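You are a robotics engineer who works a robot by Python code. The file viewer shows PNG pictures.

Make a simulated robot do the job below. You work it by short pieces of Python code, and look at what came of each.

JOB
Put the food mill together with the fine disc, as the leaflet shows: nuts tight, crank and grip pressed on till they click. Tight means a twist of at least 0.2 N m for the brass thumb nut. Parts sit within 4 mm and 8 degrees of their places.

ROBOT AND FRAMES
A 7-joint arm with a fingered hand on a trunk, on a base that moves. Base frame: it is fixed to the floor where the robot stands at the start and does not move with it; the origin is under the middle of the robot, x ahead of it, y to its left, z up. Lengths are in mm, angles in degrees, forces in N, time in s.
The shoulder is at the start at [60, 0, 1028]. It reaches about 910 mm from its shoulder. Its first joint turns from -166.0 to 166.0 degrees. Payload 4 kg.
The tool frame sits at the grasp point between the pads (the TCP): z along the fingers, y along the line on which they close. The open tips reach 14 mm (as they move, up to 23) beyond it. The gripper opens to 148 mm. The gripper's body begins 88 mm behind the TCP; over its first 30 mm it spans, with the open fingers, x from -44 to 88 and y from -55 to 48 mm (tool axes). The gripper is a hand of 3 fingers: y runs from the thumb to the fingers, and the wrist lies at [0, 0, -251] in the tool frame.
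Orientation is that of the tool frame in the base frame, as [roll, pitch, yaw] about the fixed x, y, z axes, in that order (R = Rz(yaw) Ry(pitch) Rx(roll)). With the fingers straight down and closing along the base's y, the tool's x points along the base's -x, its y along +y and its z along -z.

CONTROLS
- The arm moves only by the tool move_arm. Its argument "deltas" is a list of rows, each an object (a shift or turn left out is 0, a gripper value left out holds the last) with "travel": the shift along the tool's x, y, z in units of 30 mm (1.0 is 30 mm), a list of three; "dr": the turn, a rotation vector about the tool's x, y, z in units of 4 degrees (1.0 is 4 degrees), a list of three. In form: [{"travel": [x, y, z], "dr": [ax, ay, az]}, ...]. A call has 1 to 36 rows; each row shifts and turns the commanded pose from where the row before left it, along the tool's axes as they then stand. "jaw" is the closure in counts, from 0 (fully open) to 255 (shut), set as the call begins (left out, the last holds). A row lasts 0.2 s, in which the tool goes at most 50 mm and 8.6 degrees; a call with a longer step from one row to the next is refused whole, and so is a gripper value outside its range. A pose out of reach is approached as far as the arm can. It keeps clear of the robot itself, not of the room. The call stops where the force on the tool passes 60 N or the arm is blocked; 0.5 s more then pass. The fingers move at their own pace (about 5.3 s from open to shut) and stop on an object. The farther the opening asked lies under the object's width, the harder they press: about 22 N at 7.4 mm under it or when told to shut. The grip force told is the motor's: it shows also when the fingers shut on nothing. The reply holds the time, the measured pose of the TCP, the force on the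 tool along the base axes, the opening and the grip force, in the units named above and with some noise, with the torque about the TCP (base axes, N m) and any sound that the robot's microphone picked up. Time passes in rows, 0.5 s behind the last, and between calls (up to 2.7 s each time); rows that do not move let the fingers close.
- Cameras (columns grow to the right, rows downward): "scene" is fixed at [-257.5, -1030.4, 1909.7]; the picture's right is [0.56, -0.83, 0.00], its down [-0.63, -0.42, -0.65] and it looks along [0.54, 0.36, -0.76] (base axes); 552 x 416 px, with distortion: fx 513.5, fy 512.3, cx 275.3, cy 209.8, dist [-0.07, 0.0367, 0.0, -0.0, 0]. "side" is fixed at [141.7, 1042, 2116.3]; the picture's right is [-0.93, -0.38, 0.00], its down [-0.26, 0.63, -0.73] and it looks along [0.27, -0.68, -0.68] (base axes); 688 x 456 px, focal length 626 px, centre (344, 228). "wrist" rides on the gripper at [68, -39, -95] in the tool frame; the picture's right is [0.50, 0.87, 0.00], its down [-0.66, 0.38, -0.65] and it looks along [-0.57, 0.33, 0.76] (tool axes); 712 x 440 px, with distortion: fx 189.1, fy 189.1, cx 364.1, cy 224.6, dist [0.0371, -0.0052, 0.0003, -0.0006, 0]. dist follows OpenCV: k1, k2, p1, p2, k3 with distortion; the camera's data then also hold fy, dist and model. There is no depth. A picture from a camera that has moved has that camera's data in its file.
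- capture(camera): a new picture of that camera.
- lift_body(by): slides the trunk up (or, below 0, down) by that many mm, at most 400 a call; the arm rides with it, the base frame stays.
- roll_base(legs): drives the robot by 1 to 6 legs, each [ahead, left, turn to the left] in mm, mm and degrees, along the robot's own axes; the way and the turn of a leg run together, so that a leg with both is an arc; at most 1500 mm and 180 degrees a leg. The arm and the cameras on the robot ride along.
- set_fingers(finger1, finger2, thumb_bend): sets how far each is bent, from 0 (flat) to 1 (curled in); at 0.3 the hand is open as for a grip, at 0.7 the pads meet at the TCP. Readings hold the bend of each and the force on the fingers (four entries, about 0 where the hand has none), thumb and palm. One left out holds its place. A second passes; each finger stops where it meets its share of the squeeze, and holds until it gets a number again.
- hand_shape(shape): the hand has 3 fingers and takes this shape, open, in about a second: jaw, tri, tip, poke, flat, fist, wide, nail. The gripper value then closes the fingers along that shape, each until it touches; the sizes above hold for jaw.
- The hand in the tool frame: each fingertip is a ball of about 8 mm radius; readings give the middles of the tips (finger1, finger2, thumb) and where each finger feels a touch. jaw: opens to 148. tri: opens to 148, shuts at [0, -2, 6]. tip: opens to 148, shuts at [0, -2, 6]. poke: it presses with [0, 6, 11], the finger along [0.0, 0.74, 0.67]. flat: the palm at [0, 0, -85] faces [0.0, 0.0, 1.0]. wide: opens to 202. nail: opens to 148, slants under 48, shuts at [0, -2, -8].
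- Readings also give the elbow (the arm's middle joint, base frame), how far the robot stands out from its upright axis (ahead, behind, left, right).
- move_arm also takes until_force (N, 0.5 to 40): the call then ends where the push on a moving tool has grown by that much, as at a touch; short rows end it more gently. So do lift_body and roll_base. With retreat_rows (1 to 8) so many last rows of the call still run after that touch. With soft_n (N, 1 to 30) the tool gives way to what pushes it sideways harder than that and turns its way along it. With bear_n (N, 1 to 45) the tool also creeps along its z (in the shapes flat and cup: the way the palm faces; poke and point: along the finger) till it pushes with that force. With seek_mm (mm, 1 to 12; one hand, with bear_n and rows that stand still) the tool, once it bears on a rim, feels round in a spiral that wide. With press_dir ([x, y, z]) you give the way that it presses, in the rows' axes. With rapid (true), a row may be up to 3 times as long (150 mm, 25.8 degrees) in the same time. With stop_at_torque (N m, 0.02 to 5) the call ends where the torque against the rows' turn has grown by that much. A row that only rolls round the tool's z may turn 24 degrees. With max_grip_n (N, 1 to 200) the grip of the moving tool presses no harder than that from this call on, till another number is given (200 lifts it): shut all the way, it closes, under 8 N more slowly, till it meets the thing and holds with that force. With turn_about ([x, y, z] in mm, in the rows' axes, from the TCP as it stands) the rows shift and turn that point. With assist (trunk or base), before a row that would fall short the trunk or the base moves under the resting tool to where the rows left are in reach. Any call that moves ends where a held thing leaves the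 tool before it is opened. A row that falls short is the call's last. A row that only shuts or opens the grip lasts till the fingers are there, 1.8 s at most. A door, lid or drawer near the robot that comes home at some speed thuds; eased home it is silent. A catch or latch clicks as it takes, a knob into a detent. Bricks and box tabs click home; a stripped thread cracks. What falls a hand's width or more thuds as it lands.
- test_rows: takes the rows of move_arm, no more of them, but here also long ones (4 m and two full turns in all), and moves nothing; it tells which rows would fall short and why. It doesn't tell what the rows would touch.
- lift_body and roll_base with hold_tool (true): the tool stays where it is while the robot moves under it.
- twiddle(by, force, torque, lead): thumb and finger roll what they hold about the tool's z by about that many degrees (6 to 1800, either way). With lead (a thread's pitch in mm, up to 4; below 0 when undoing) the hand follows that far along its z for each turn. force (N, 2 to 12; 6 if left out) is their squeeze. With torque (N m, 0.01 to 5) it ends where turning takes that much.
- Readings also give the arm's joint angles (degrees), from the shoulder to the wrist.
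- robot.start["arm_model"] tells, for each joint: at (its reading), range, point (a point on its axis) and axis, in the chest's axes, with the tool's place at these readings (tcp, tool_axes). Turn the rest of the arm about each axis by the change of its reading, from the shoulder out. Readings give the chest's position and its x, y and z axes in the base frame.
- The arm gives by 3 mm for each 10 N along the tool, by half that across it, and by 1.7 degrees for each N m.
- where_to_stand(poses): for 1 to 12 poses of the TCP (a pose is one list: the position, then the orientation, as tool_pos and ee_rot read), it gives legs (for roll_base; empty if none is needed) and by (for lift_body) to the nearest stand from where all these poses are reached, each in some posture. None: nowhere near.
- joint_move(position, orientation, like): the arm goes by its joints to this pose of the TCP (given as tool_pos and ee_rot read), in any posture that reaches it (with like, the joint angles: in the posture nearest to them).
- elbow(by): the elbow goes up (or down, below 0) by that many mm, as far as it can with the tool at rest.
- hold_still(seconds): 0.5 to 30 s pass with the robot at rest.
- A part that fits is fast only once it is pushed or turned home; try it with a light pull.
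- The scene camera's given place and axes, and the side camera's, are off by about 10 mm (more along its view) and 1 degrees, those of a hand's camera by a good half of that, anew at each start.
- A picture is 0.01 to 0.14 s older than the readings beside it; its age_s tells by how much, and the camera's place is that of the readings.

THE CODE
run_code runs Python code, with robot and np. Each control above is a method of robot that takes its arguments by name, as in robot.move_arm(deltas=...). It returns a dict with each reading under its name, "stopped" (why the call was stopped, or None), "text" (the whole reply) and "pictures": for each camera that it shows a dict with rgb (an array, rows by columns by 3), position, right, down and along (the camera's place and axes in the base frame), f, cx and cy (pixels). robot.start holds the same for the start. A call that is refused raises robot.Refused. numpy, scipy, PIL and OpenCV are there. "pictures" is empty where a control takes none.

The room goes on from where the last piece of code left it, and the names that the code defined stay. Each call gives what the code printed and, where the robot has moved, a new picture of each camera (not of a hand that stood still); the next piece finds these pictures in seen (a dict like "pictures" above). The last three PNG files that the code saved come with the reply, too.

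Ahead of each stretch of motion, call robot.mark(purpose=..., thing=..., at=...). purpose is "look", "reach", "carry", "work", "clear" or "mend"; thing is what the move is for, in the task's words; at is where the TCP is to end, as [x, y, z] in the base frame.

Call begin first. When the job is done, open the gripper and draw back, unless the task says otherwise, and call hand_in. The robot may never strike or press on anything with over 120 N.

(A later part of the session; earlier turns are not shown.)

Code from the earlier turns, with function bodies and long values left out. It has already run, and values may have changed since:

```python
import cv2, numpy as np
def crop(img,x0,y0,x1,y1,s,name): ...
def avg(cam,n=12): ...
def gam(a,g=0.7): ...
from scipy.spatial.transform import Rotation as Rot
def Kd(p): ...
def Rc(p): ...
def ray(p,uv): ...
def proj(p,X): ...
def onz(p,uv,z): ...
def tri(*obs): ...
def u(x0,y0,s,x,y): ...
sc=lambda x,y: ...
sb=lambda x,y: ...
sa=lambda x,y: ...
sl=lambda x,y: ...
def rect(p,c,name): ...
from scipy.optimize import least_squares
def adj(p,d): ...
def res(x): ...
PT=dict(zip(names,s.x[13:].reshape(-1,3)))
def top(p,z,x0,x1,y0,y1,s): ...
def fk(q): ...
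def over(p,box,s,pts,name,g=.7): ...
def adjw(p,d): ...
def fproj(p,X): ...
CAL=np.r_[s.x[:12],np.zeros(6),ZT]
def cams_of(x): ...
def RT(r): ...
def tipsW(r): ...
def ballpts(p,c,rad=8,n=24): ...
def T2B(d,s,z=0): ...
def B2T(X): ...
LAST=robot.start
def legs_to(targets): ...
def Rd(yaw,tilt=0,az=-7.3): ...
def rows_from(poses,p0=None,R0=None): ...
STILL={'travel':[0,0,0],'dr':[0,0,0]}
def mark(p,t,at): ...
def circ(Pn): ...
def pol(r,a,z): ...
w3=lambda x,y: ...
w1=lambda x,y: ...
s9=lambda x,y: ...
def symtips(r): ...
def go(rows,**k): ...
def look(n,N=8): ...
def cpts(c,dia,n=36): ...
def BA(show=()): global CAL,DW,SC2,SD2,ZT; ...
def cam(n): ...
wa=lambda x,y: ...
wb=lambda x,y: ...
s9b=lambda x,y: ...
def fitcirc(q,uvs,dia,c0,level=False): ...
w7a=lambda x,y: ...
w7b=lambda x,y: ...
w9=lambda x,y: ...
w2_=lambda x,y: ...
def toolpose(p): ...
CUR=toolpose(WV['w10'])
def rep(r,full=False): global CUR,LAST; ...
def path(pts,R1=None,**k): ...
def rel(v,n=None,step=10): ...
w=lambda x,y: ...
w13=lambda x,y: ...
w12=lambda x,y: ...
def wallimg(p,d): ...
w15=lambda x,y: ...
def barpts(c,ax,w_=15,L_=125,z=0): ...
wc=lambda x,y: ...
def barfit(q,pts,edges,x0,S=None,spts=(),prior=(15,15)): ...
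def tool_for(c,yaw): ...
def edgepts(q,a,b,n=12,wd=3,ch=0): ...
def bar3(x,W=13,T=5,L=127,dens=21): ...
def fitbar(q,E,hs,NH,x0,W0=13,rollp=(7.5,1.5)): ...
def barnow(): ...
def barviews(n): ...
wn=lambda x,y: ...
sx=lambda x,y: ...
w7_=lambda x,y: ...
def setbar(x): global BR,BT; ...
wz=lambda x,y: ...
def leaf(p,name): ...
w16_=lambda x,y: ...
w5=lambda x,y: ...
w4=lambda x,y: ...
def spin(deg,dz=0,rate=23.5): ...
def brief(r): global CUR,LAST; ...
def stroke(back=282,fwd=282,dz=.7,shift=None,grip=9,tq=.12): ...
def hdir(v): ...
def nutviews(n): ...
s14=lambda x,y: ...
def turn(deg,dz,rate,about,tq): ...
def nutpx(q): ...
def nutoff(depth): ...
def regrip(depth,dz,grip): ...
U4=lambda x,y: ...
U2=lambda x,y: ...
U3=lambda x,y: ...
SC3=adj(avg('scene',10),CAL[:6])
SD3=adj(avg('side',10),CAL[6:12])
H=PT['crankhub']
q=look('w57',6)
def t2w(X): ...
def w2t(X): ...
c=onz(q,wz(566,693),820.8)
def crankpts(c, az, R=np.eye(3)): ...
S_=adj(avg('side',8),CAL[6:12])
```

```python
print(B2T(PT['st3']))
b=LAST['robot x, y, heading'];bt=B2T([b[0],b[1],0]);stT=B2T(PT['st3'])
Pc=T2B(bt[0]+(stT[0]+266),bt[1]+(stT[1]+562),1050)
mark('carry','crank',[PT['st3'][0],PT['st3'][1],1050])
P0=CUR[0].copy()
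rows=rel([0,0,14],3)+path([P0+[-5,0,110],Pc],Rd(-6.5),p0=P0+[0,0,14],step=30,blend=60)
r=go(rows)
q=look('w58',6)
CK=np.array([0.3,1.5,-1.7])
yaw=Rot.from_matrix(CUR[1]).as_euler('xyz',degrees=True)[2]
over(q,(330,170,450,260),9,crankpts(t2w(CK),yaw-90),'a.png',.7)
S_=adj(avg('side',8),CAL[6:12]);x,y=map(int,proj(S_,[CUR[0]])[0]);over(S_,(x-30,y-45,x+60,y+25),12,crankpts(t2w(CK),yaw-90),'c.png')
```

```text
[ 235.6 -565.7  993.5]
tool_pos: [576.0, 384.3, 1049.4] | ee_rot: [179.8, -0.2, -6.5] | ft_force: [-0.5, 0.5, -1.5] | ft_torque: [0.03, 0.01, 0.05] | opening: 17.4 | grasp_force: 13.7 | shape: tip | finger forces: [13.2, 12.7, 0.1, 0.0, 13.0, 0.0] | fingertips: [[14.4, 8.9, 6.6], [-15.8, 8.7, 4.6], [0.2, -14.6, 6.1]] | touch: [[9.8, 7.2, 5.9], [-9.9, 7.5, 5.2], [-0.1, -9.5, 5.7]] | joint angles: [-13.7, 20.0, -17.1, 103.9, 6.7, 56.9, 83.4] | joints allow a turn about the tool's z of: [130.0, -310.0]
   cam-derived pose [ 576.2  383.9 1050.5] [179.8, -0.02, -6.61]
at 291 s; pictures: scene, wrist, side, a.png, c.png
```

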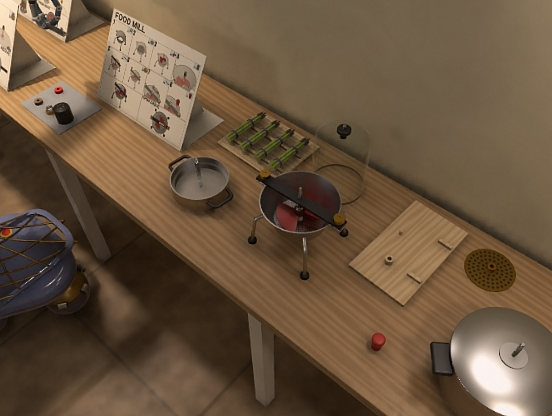

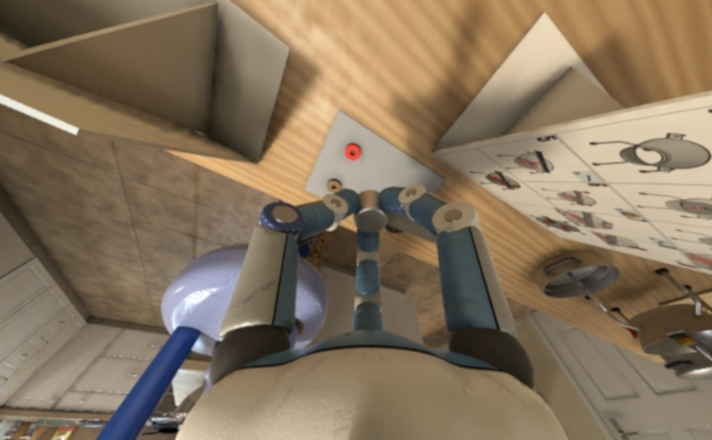

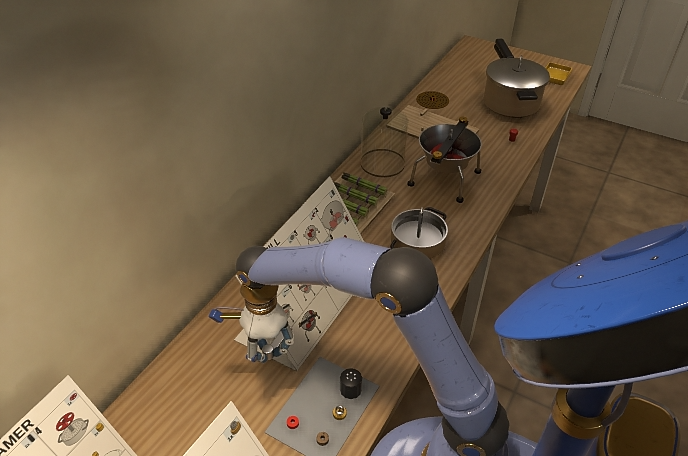

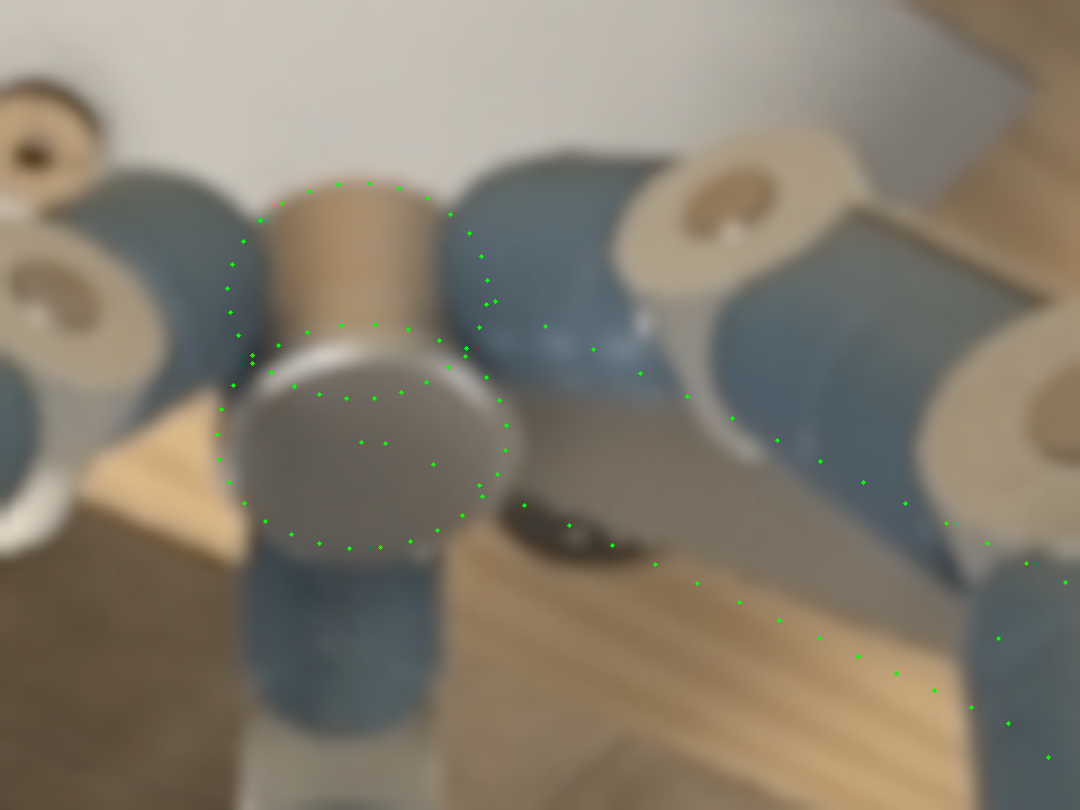

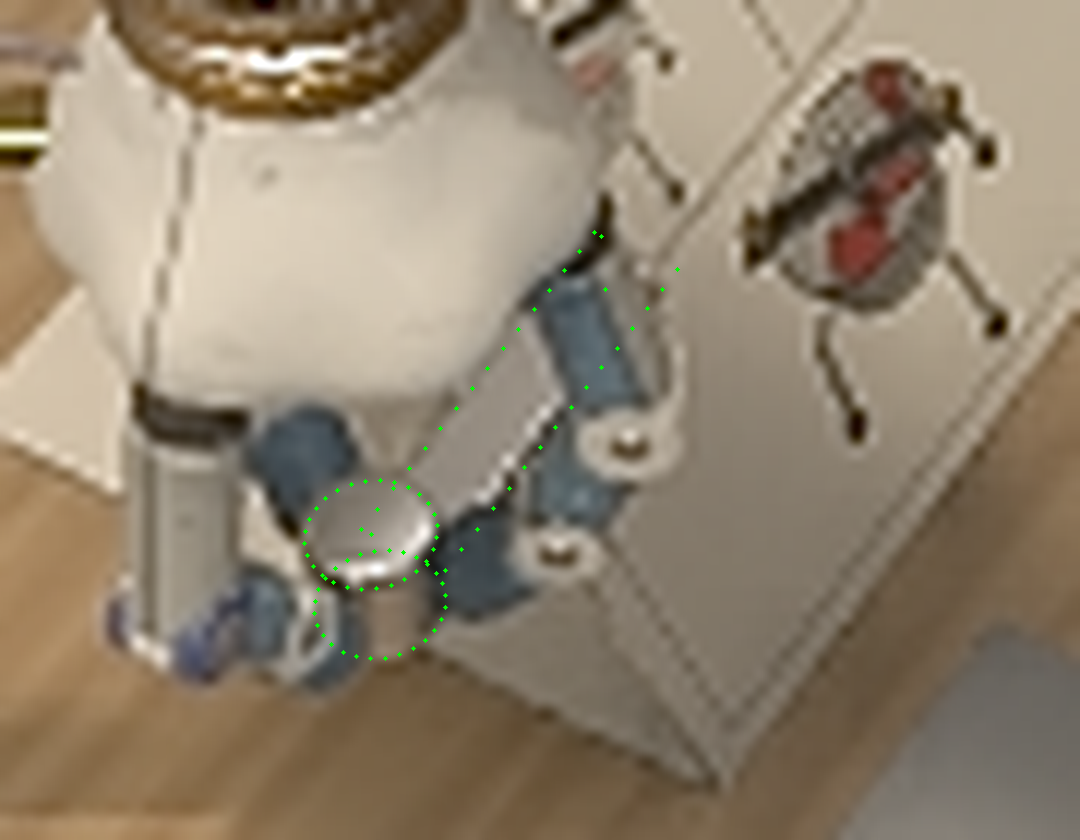

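```python
r=rep(robot.roll_base(legs=legs_to([(T2B(-267,-562),-7.3)])))
b=r['robot x, y, heading'];print(b,B2T([b[0],b[1],0]),B2T(CUR[0]))
q=look('w59',6)
yaw=Rot.from_matrix(CUR[1]).as_euler('xyz',degrees=True)[2]
over(q,(330,140,450,260),9,np.vstack([crankpts(t2w(CK),yaw-90),PT['st3']]),'a.png',.7)
Sc=adj(avg('scene',10),CAL[:6]);x,y=map(int,proj(Sc,[CUR[0]])[0]);print(x-25,y-20);over(Sc,(x-25,y-20,x+50,y+45),14,None,'b.png')
Sd=adj(avg('side',10),CAL[6:12]);x,y=map(int,proj(Sd,[CUR[0]])[0]);print(x-25,y-35);over(Sd,(x-25,y-35,x+35,y+35),14,None,'c.png')
```

```text
tool_pos: [456.3, -619.9, 1049.2] | ee_rot: [179.8, -0.1, -6.6] | ft_force: [-0.2, 0.1, -0.4] | ft_torque: [0.03, 0.03, 0.0] | opening: 17.7 | grasp_force: 14.4 | shape: tip | finger forces: [14.3, 13.5, 0.0, 0.0, 13.2, 0.0] | fingertips: [[14.4, 8.9, 6.6], [-15.8, 8.7, 4.6], [0.2, -14.6, 6.1]] | touch: [[10.0, 7.5, 5.5], [-9.9, 7.2, 5.0], [0.3, -9.9, 6.1]] | joint angles: [-13.7, 20.2, -17.1, 103.8, 6.7, 56.9, 83.5]
   cam-derived pose [ 456.4 -619.5 1048.7] [179.81, -0.06, -6.7]
[-36.2, -556.9, -6.9] [-259.7 -557.     0. ] [ 236.8 -556.5 1048.7]
273 149
426 80
at 297 s; pictures: scene, wrist, side, a.png, b.png, c.png
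```

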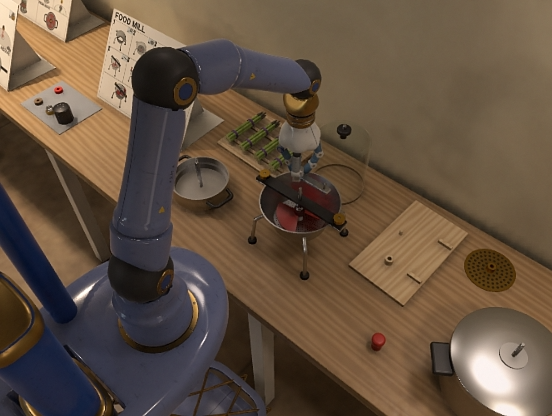

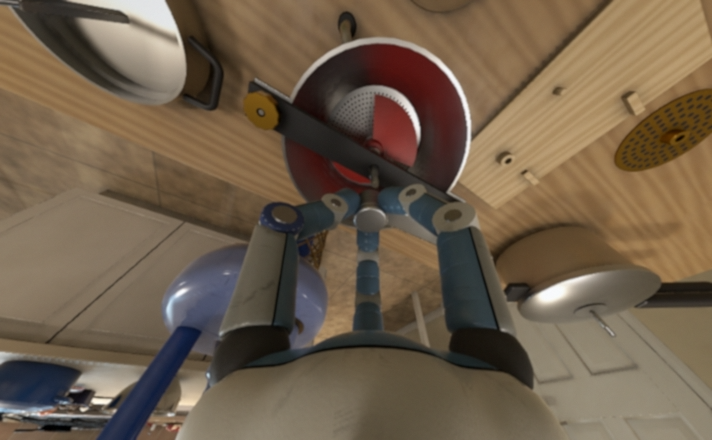

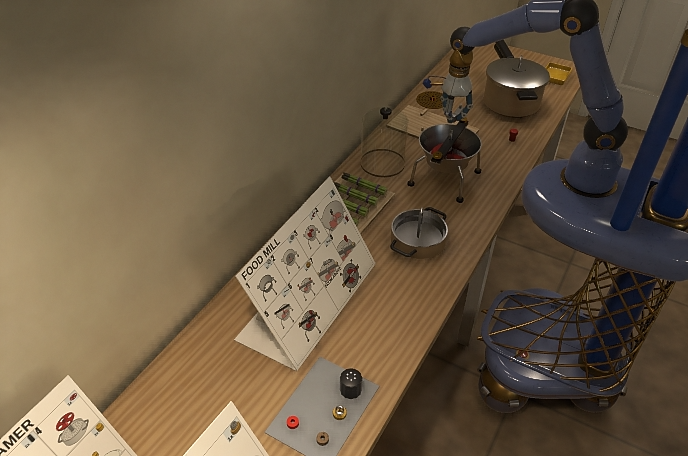

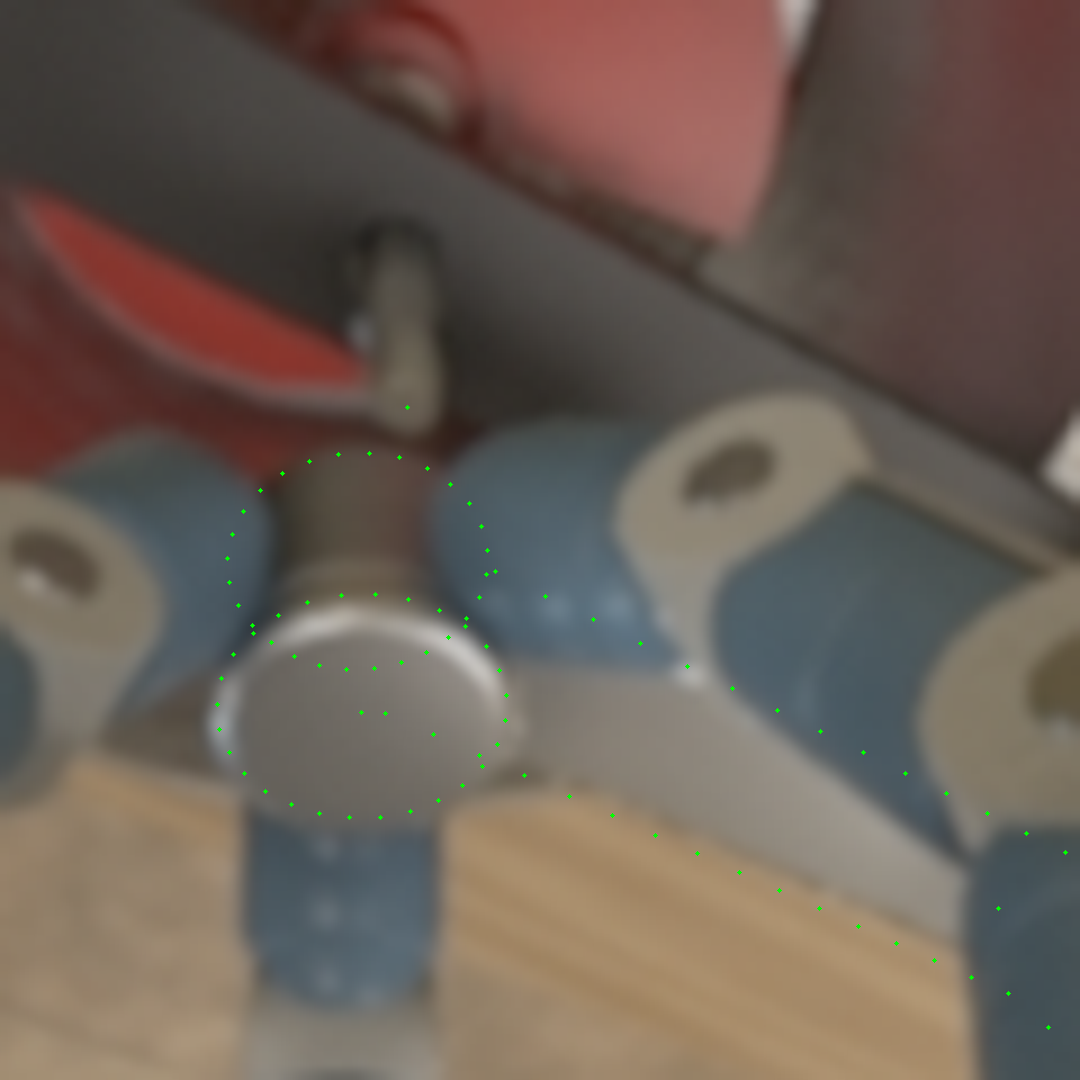

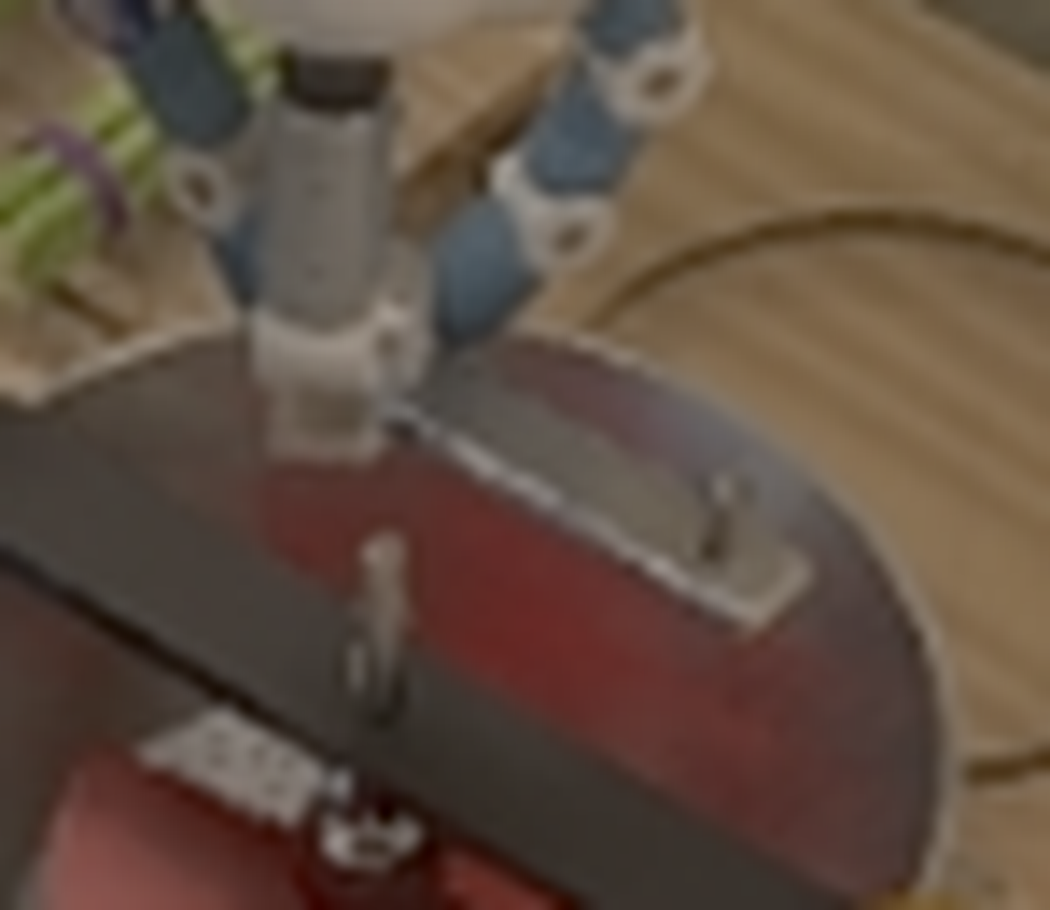

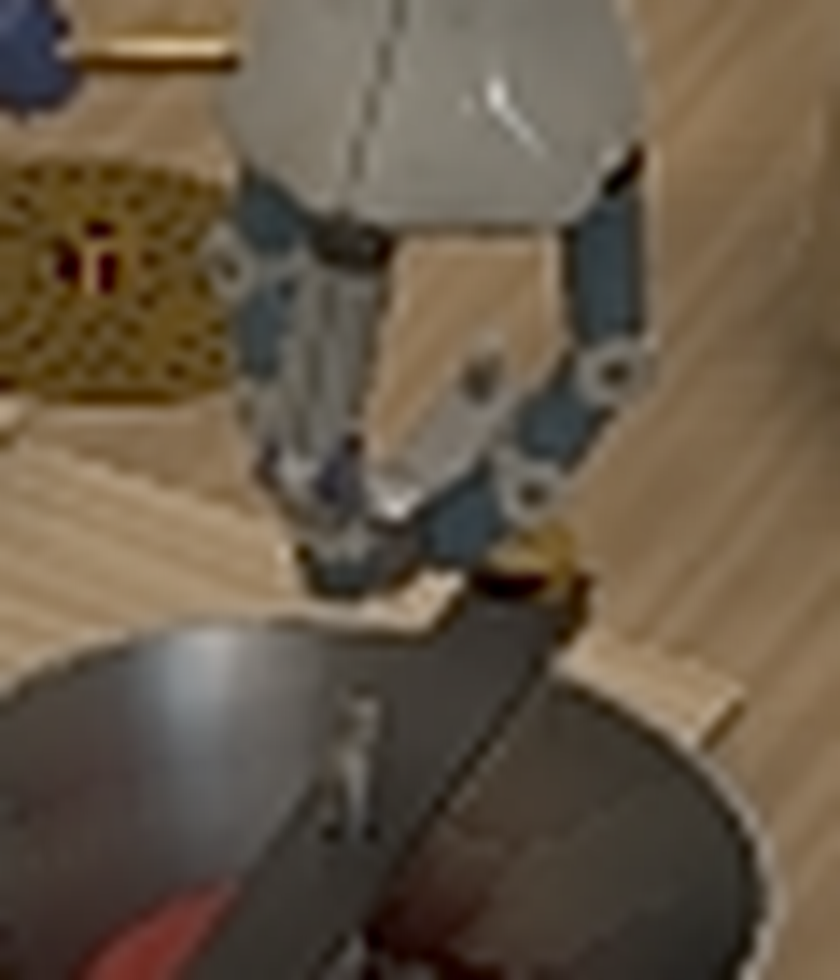

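```python
US=lambda x,y:u(273,149,14,x,y);UD=lambda x,y:u(426,80,14,x,y);UW=lambda x,y:u(330,140,9,x,y)
a=tri((Sc,US(728,487)),(Sd,UD(487,337)));print(a,w2t(a[0]))
a=tri((Sc,US(714,552)),(Sd,UD(478,390)));print(a,w2t(a[0]))
# fit crank pose (hub top centre, rotvec) to wrist silhouette + fixed-camera points
def model(x):
    return x[:3],Rot.from_rotvec(np.radians(x[3:6])).as_matrix()@Rot.from_euler('z',yaw-90,degrees=True).as_matrix()
def dist_curve(p,P,uv):
    Q=proj(p,P);d=np.linalg.norm(Q-uv,axis=1);return d.min()
aa=np.linspace(0,2*np.pi,720);tt=np.linspace(5,85,600)
def res(x):
    c,R=model(x);W=lambda P:c+np.atleast_2d(P)@R.T;o=[]
    o+=list(proj(q,W([0,0,0]))[0]-UW(366,722))
    bot=W(np.c_[12*np.cos(aa),12*np.sin(aa),0*aa-19.3]);Q=proj(q,bot);o.append(Q[:,1].min()-UW(358,441)[1])
    e=W(np.c_[tt,0*tt-8.75,0*tt-14]);e2=W(np.c_[tt,0*tt+8.75,0*tt-14])
    for a_ in [(640,805),(800,878),(950,940)]: o.append(min(dist_curve(q,e,UW(*a_)),dist_curve(q,e2,UW(*a_))))
    for P,us,ud in [([72.6,0,1],(728,487),(487,337)),([72.6,0,-14],(714,552),(478,390))]:
        o+=list(proj(Sc,W(P))[0]-US(*us));o+=list(proj(Sd,W(P))[0]-UD(*ud))
    o+=list(proj(Sc,W([82.5,8.75,-14]))[0]-US(812,568));o+=list(proj(Sc,W([82.5,-8.75,-14]))[0]-US(753,622))
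    o.append((w2t(c)[2]+1.7)*2)
    return o
s=least_squares(res,np.r_[t2w(CK),0,0,0],diff_step=None,x_scale=1.0,method='trf',jac='3-point');c,R=model(s.x)
print(np.round(s.fun,1),w2t(c),'bottom',w2t(c+R@[0,0,-20]),'axis',R[:,2],'arm az',np.degrees(np.arctan2(R[1,0],R[0,0])),'droop',np.degrees(np.arcsin(-R[2,0])),s.x[3:])
print(np.round(R[:,2],4).tolist())
sw=onz(q,UW(409,408),993.5);print('shaft top',sw,w2t(sw)); print('shaft at bar',onz(q,UW(398,262),958.4))
over(q,(330,140,450,260),9,crankpts(c,0,R),'a.png',.5);over(Sc,(273,149,348,214),14,crankpts(c,0,R),'b.png')
over(q,(350,150,400,200),20,None,'c.png',.5)
```

```text
(array([ 449.5, -692.7, 1052.1]), [0.1, 0.1]) [ 1.6 73.5 -3.2]
(array([ 448.9, -692.2, 1037.9]), [0.9, 0.9]) [ 1. 73. 11.]
[-0.  -0.6  0.4  0.2  0.2  0.2  0.2  0.8  0.3  0.3  1.   0.3 -0.1  0.5
 -0.1 -1.2 -0.5 -0.1 -0.1] [ 0.1  2.1 -1.8] bottom [ 1.8  1.8 18.2] axis [-0.1 -0.   1. ] arm az -96.02357677984183 droop 0.5669114887210627 [ 0.  -5.1  0.7]
[-0.0889, -0.0005, 0.996]
shaft top [ 454.1 -628.7  993.5] [-1.3  9.2 55.2]
shaft at bar [ 454.1 -628.7  958.4]
at 297 s; pictures: a.png, b.png, c.png
```

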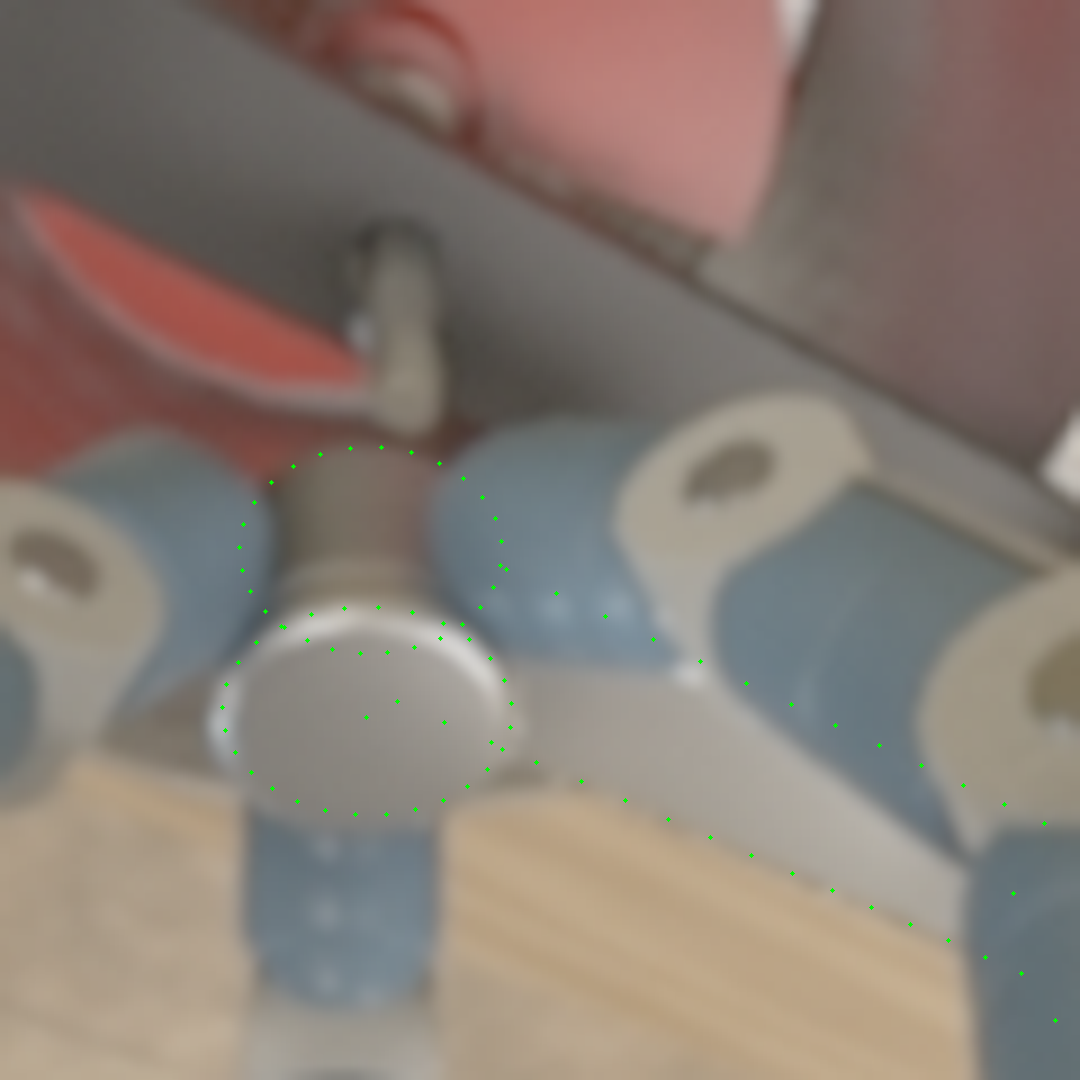

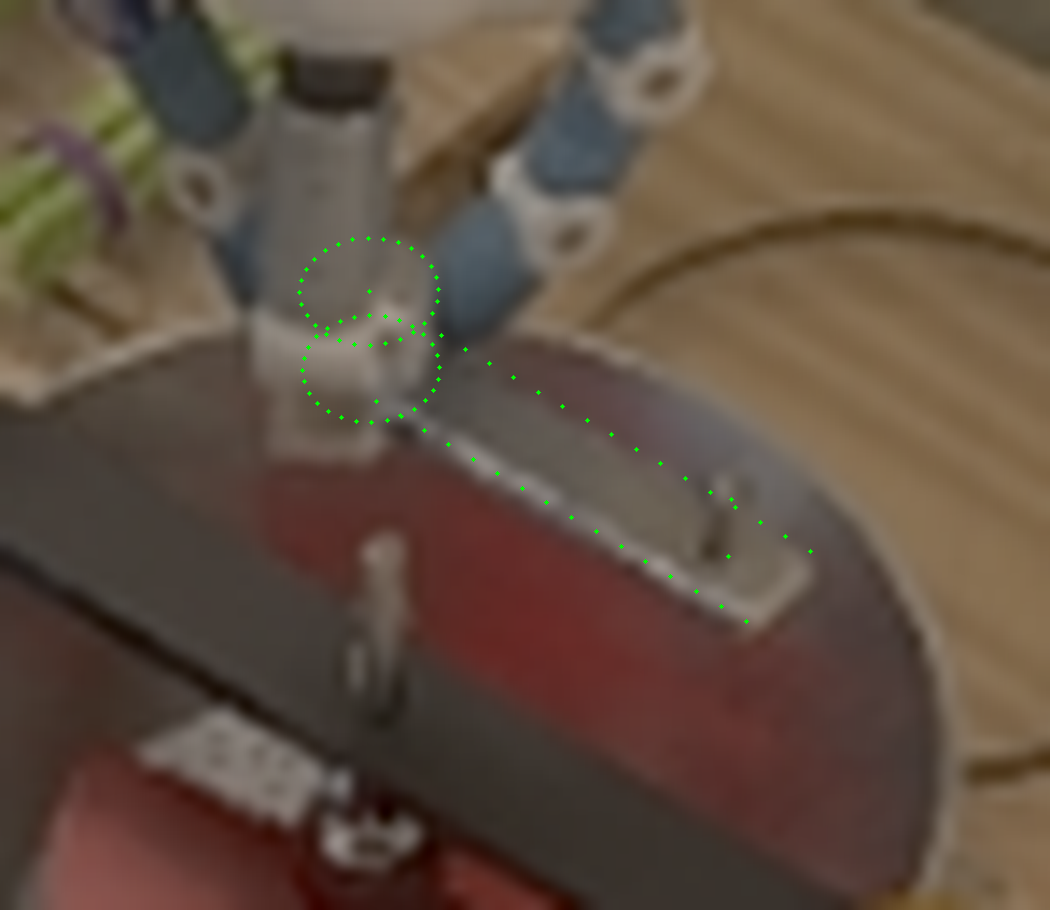

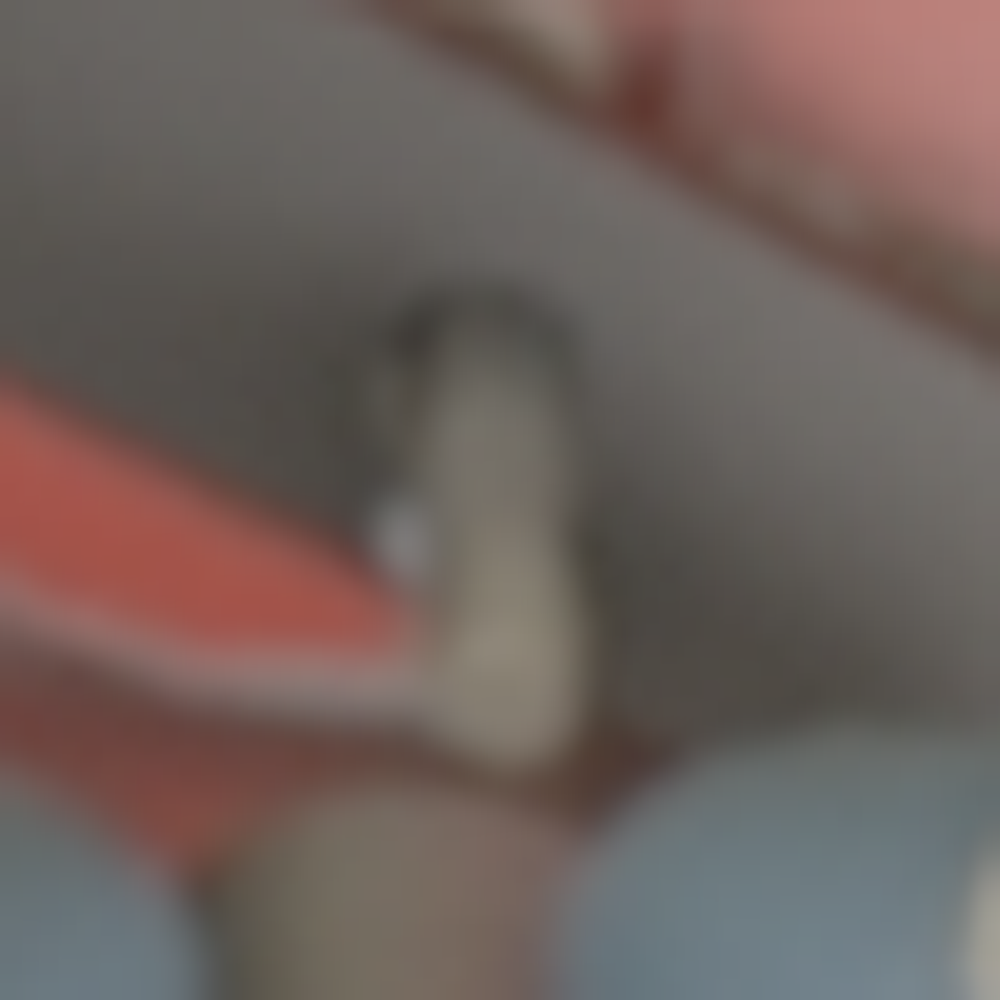

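```python
CK=np.array([0.1,1.9,-1.8])
def trow(*vs): return [{'travel':(np.array(v,float)/30).tolist(),'dr':[0,0,0]} for v in vs]
mark('carry','crank',[454.3,-626.8,997])
r=go(trow([-.5,2.6,6],[-.6,3.2,11],[-.3,1.5,10],[0,0,6]))
q=look('w60',8)
ax=[t2w([CK[0],CK[1],z]) for z in (CUR[0][2]-958.4,CUR[0][2]-970,CUR[0][2]-979)]
over(q,(340,160,400,220),17,np.vstack([ax,cpts(ax[0],11,18)]),'a.png',.5)
over(q,(340,160,400,220),17,None,'c.png',.5)
Sd=adj(avg('side',10),CAL[6:12]);over(Sd,(430,105,475,150),20,None,'b.png')
```

```text
tool_pos: [452.7, -626.8, 1014.9] | ee_rot: [179.8, -0.1, -6.6] | ft_force: [0.3, -0.2, -1.1] | ft_torque: [0.01, -0.06, 0.03] | opening: 17.7 | grasp_force: 14.4 | shape: tip | finger forces: [14.3, 13.5, 0.0, 0.0, 13.1, 0.0] | fingertips: [[14.4, 8.9, 6.6], [-15.8, 8.7, 4.6], [0.2, -14.6, 6.1]] | touch: [[10.3, 6.4, 6.1], [-10.3, 6.9, 5.0], [0.5, -9.8, 6.3]] | joint angles: [-12.4, 22.9, -16.8, 106.5, 8.0, 51.7, 81.5] | joints allow a turn about the tool's z of: [130.0, -310.0]
   cam-derived pose [ 454.5 -627.  1016. ] [179.78, -0.0, -6.73]
at 298 s; pictures: scene, wrist, side, a.png, c.png, b.png
```

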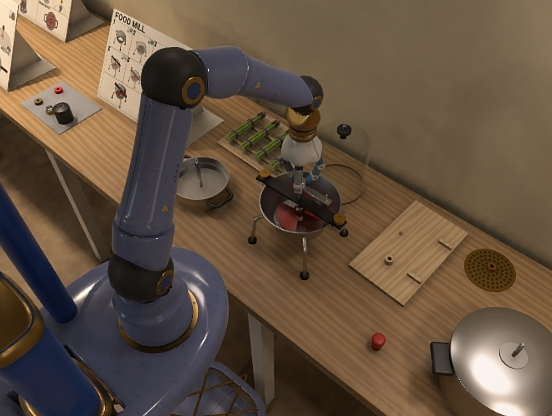

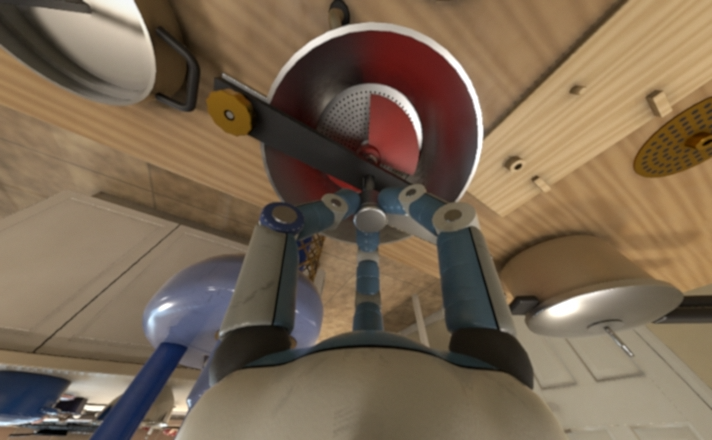

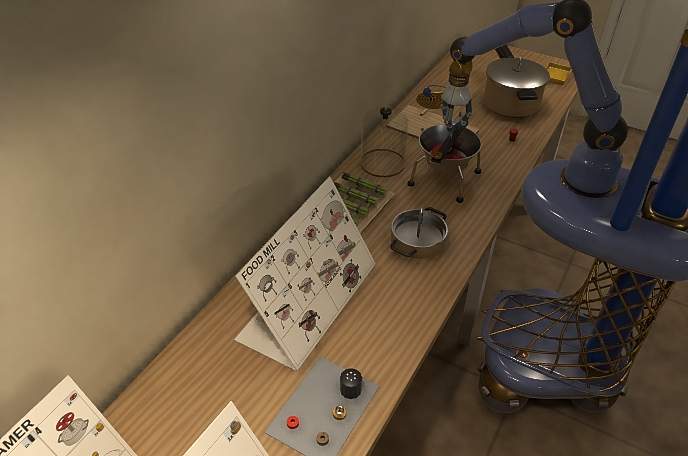

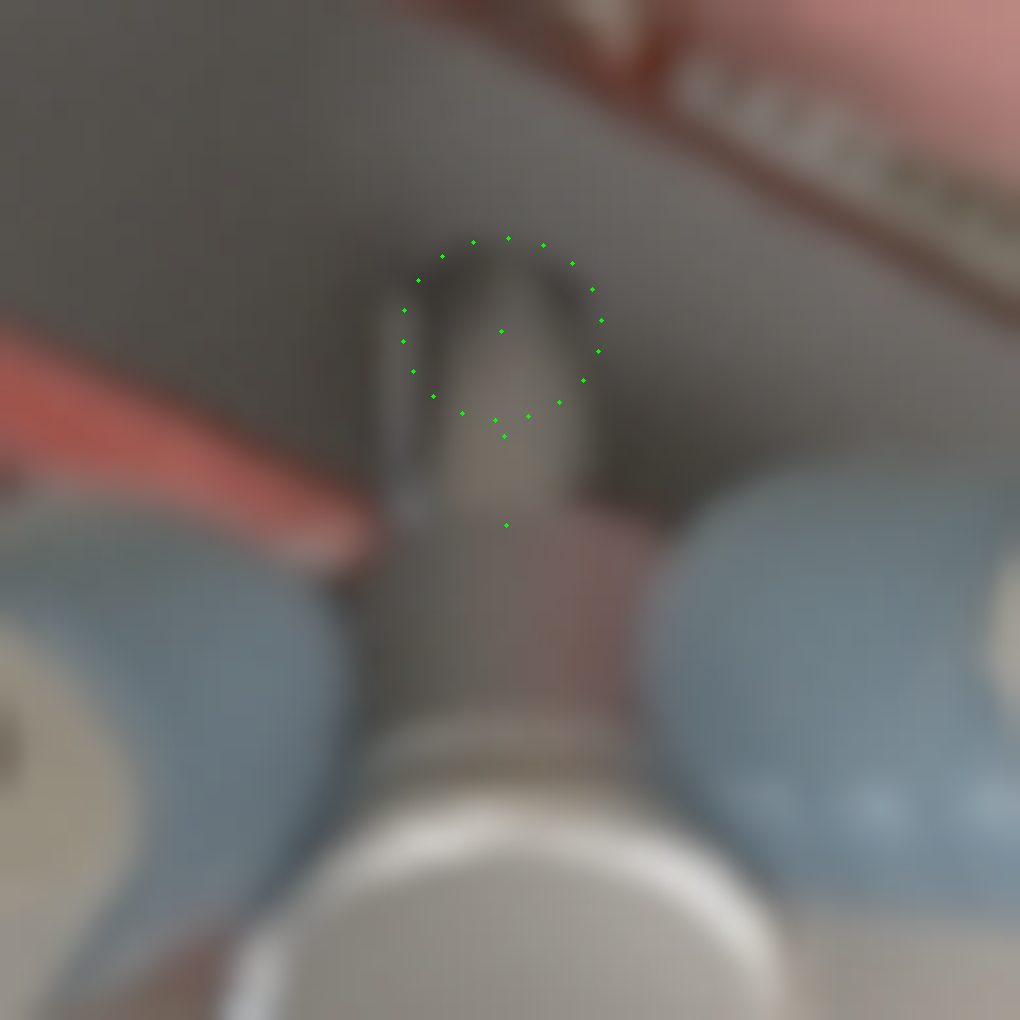

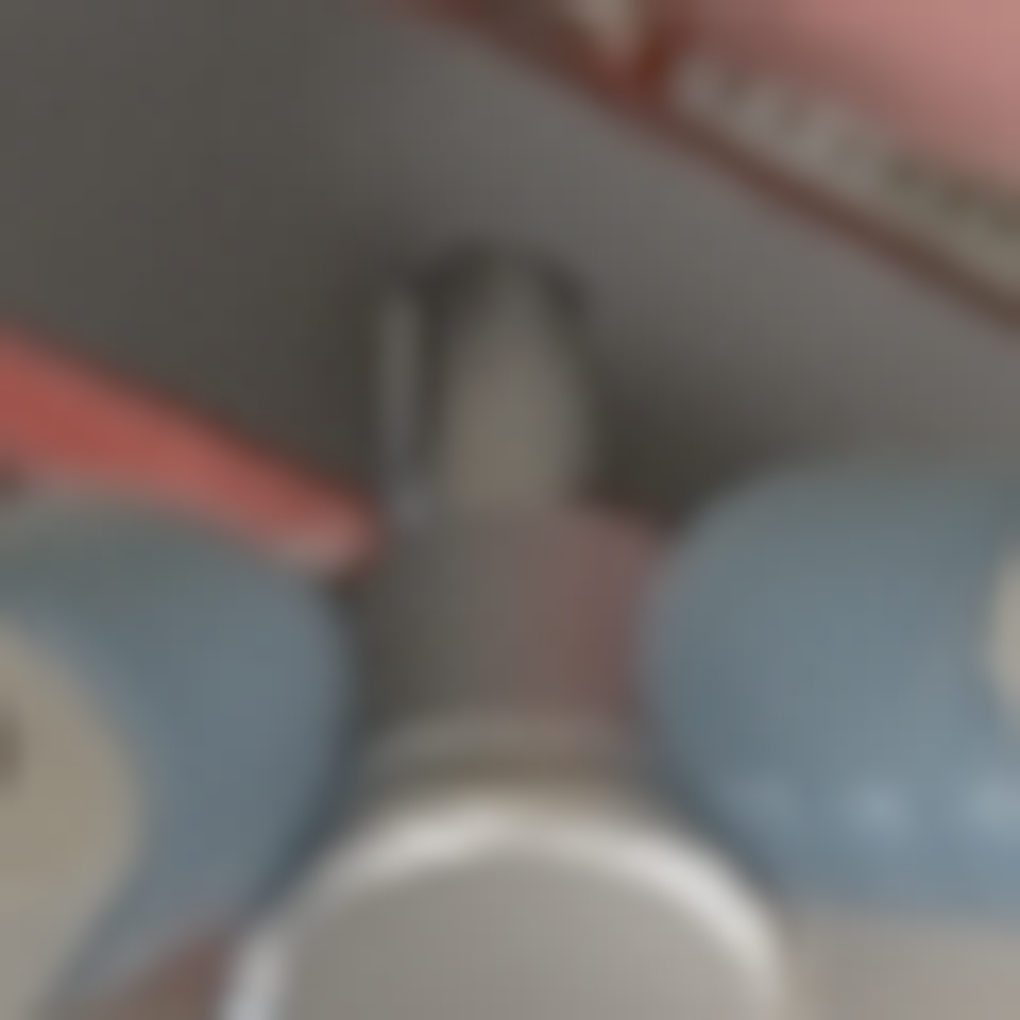

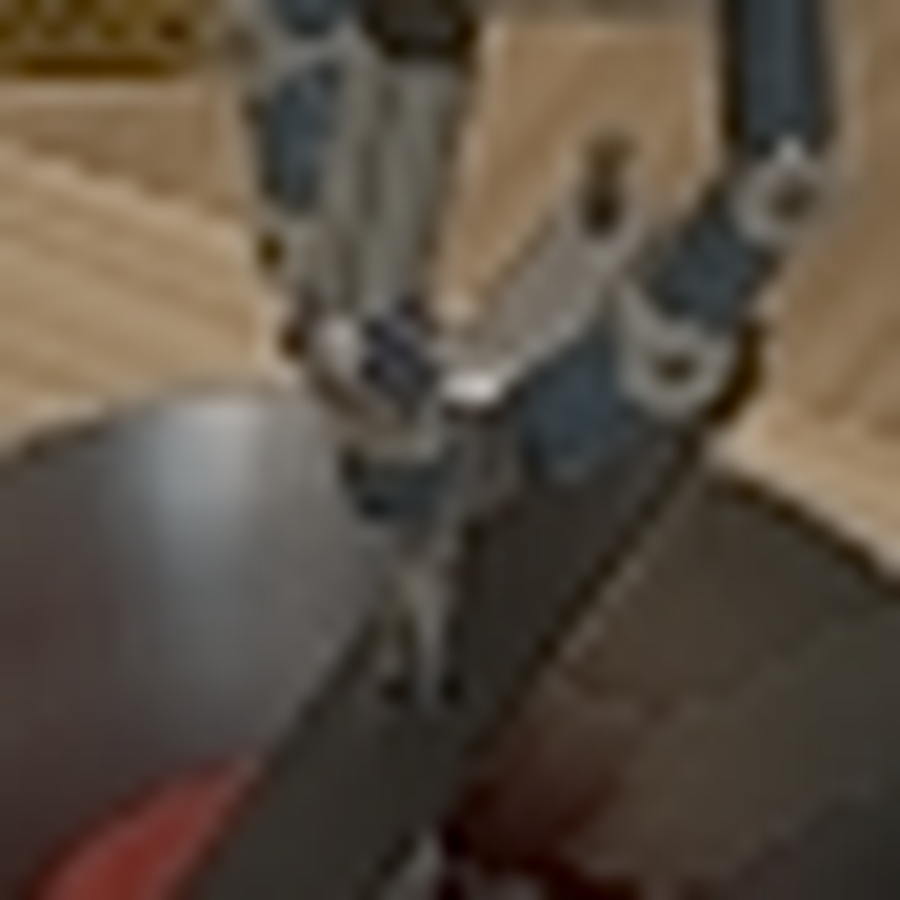

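```python
r=rep(robot.move_arm(deltas=trow([-.25,-.43,1.5],*[[0,0,1.5]]*14),until_force=4))
q=look('w61',8)
over(q,(330,140,450,260),9,None,'a.png',.6)
```

```text
tool_pos: [454.7, -626.6, 997.4] | ee_rot: [179.7, -0.1, -6.6] | ft_force: [-0.1, 0.0, -1.4] | ft_torque: [-0.01, -0.03, -0.04] | opening: 17.7 | grasp_force: 14.2 | shape: tip | finger forces: [14.3, 13.8, 0.0, 0.0, 12.7, 0.1] | fingertips: [[14.4, 8.9, 6.6], [-15.8, 8.7, 4.6], [0.2, -14.6, 6.1]] | touch: [[10.0, 6.5, 5.7], [-10.1, 7.6, 5.5], [-0.2, -10.0, 6.1]] | joint angles: [-12.1, 24.6, -16.5, 107.7, 8.6, 48.9, 81.0] | joints allow a turn about the tool's z of: [130.0, -310.0] | heard: snap | stopped in row 15: the force on the tool changed by as much as was asked; the commanded pose now lies on the row's line, as far along as the tool got
   cam-derived pose [ 454.2 -625.9  996.6] [179.68, 0.01, -6.74]
at 301 s; pictures: scene, wrist, side, a.png
```

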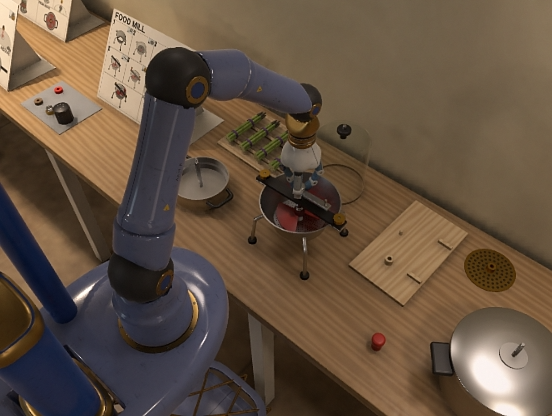

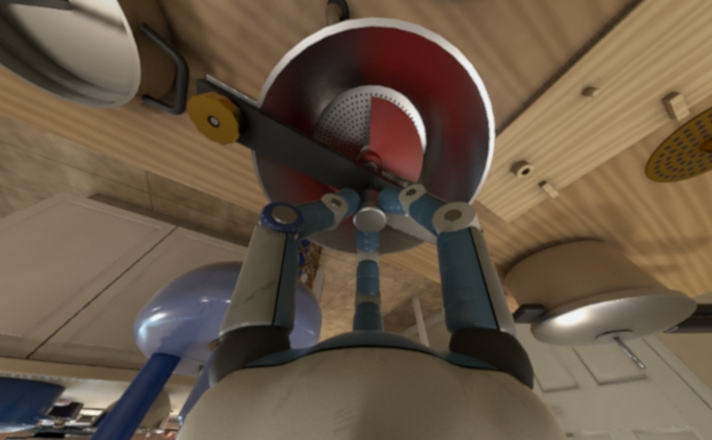

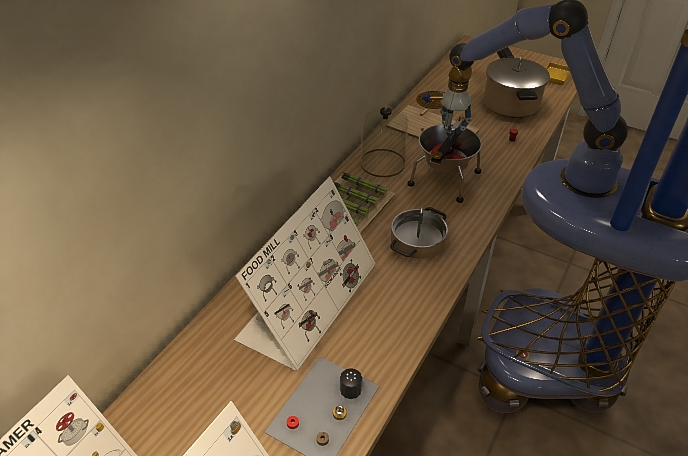

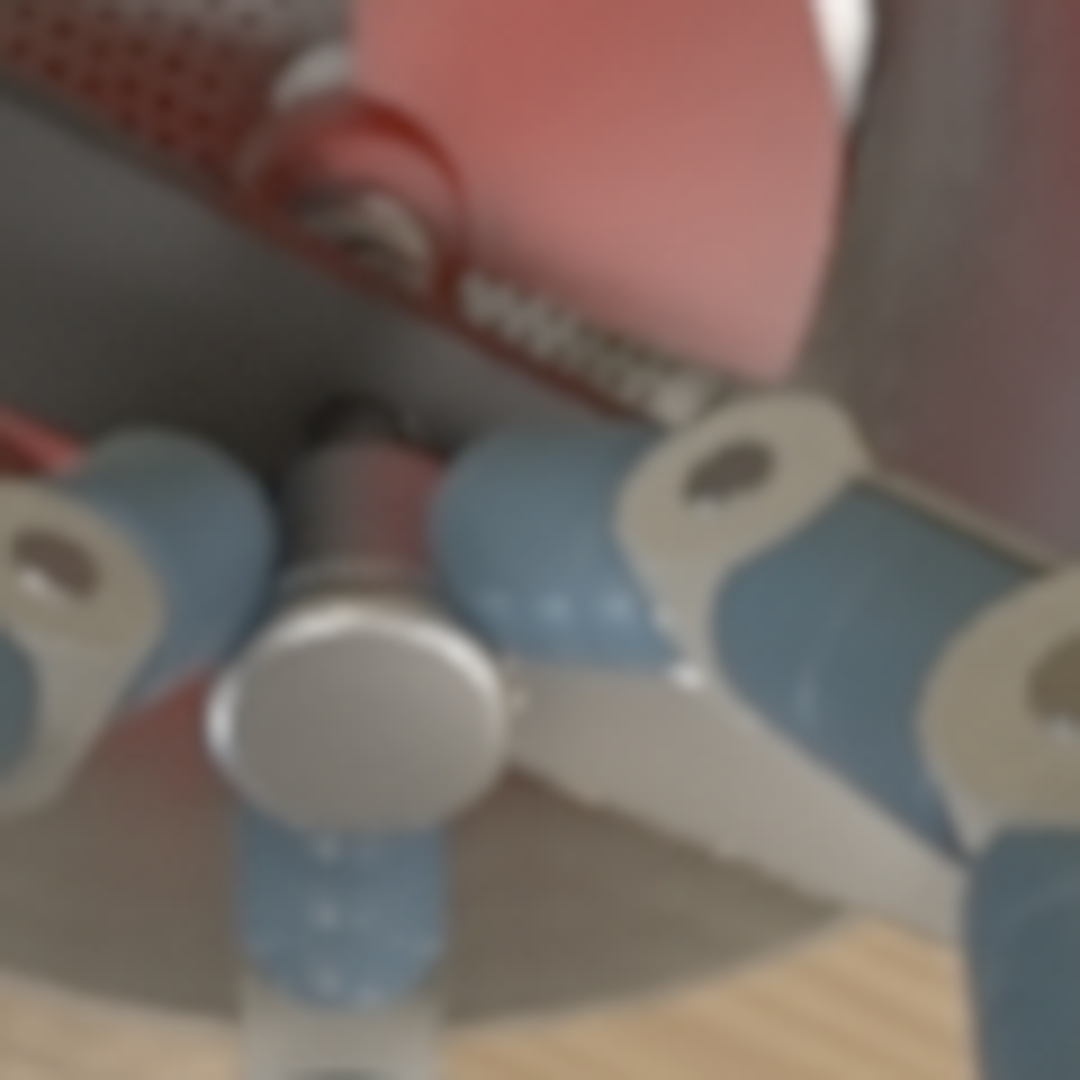

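```python
mark('work','crank',CUR[0])
r=brief(robot.move_arm(deltas=trow(*[[0,0,.7]]*8),until_force=9))
F0=r['ft_force'][2]
r=brief(robot.move_arm(deltas=trow(*[[0,0,-.6]]*10),until_force=float(np.clip(F0+4,3,14))))
```

```text
303.5 [454.6, -626.9, 997.0] [ 454.1 -626.2  996.3] yaw -6.6 j7 80.9 F [-0.5, 0.1, 2.4] T [0.01, 0.04, 0.01] op 17.8 ff [15.2, 14.3, 0.0, 0.1, 13.6, 0.0] {'touch': [[10.2, 6.8, 5.0], [-9.6, 6.7, 4.1], [-0.3, -10.3, 5.3]], 'stopped in row 8': "the force on the tool changed by as much as was asked; the commanded pose now lies on the row's line, as far along as the tool got"} stopped in row 8: the force on the tool changed by as much as was asked; the commanded pose now lies on the row's line, as far along as the tool got
305.8 [454.5, -625.4, 997.7] [ 454.7 -625.9  999.2] yaw -6.6 j7 81.0 F [0.3, 0.0, -4.0] T [0.01, 0.03, 0.03] op 18.0 ff [13.8, 14.0, 0.1, 0.1, 12.7, 0.1] {'touch': [[10.6, 7.9, 5.4], [-10.2, 7.6, 5.2], [0.0, -9.1, 5.7]], 'stopped in row 9': "the force on the tool changed by as much as was asked; the commanded pose now lies on the row's line, as far along as the tool got"} stopped in row 9: the force on the tool changed by as much as was asked; the commanded pose now lies on the row's line, as far along as the tool got
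at 306 s; pictures: scene, wrist, side
```

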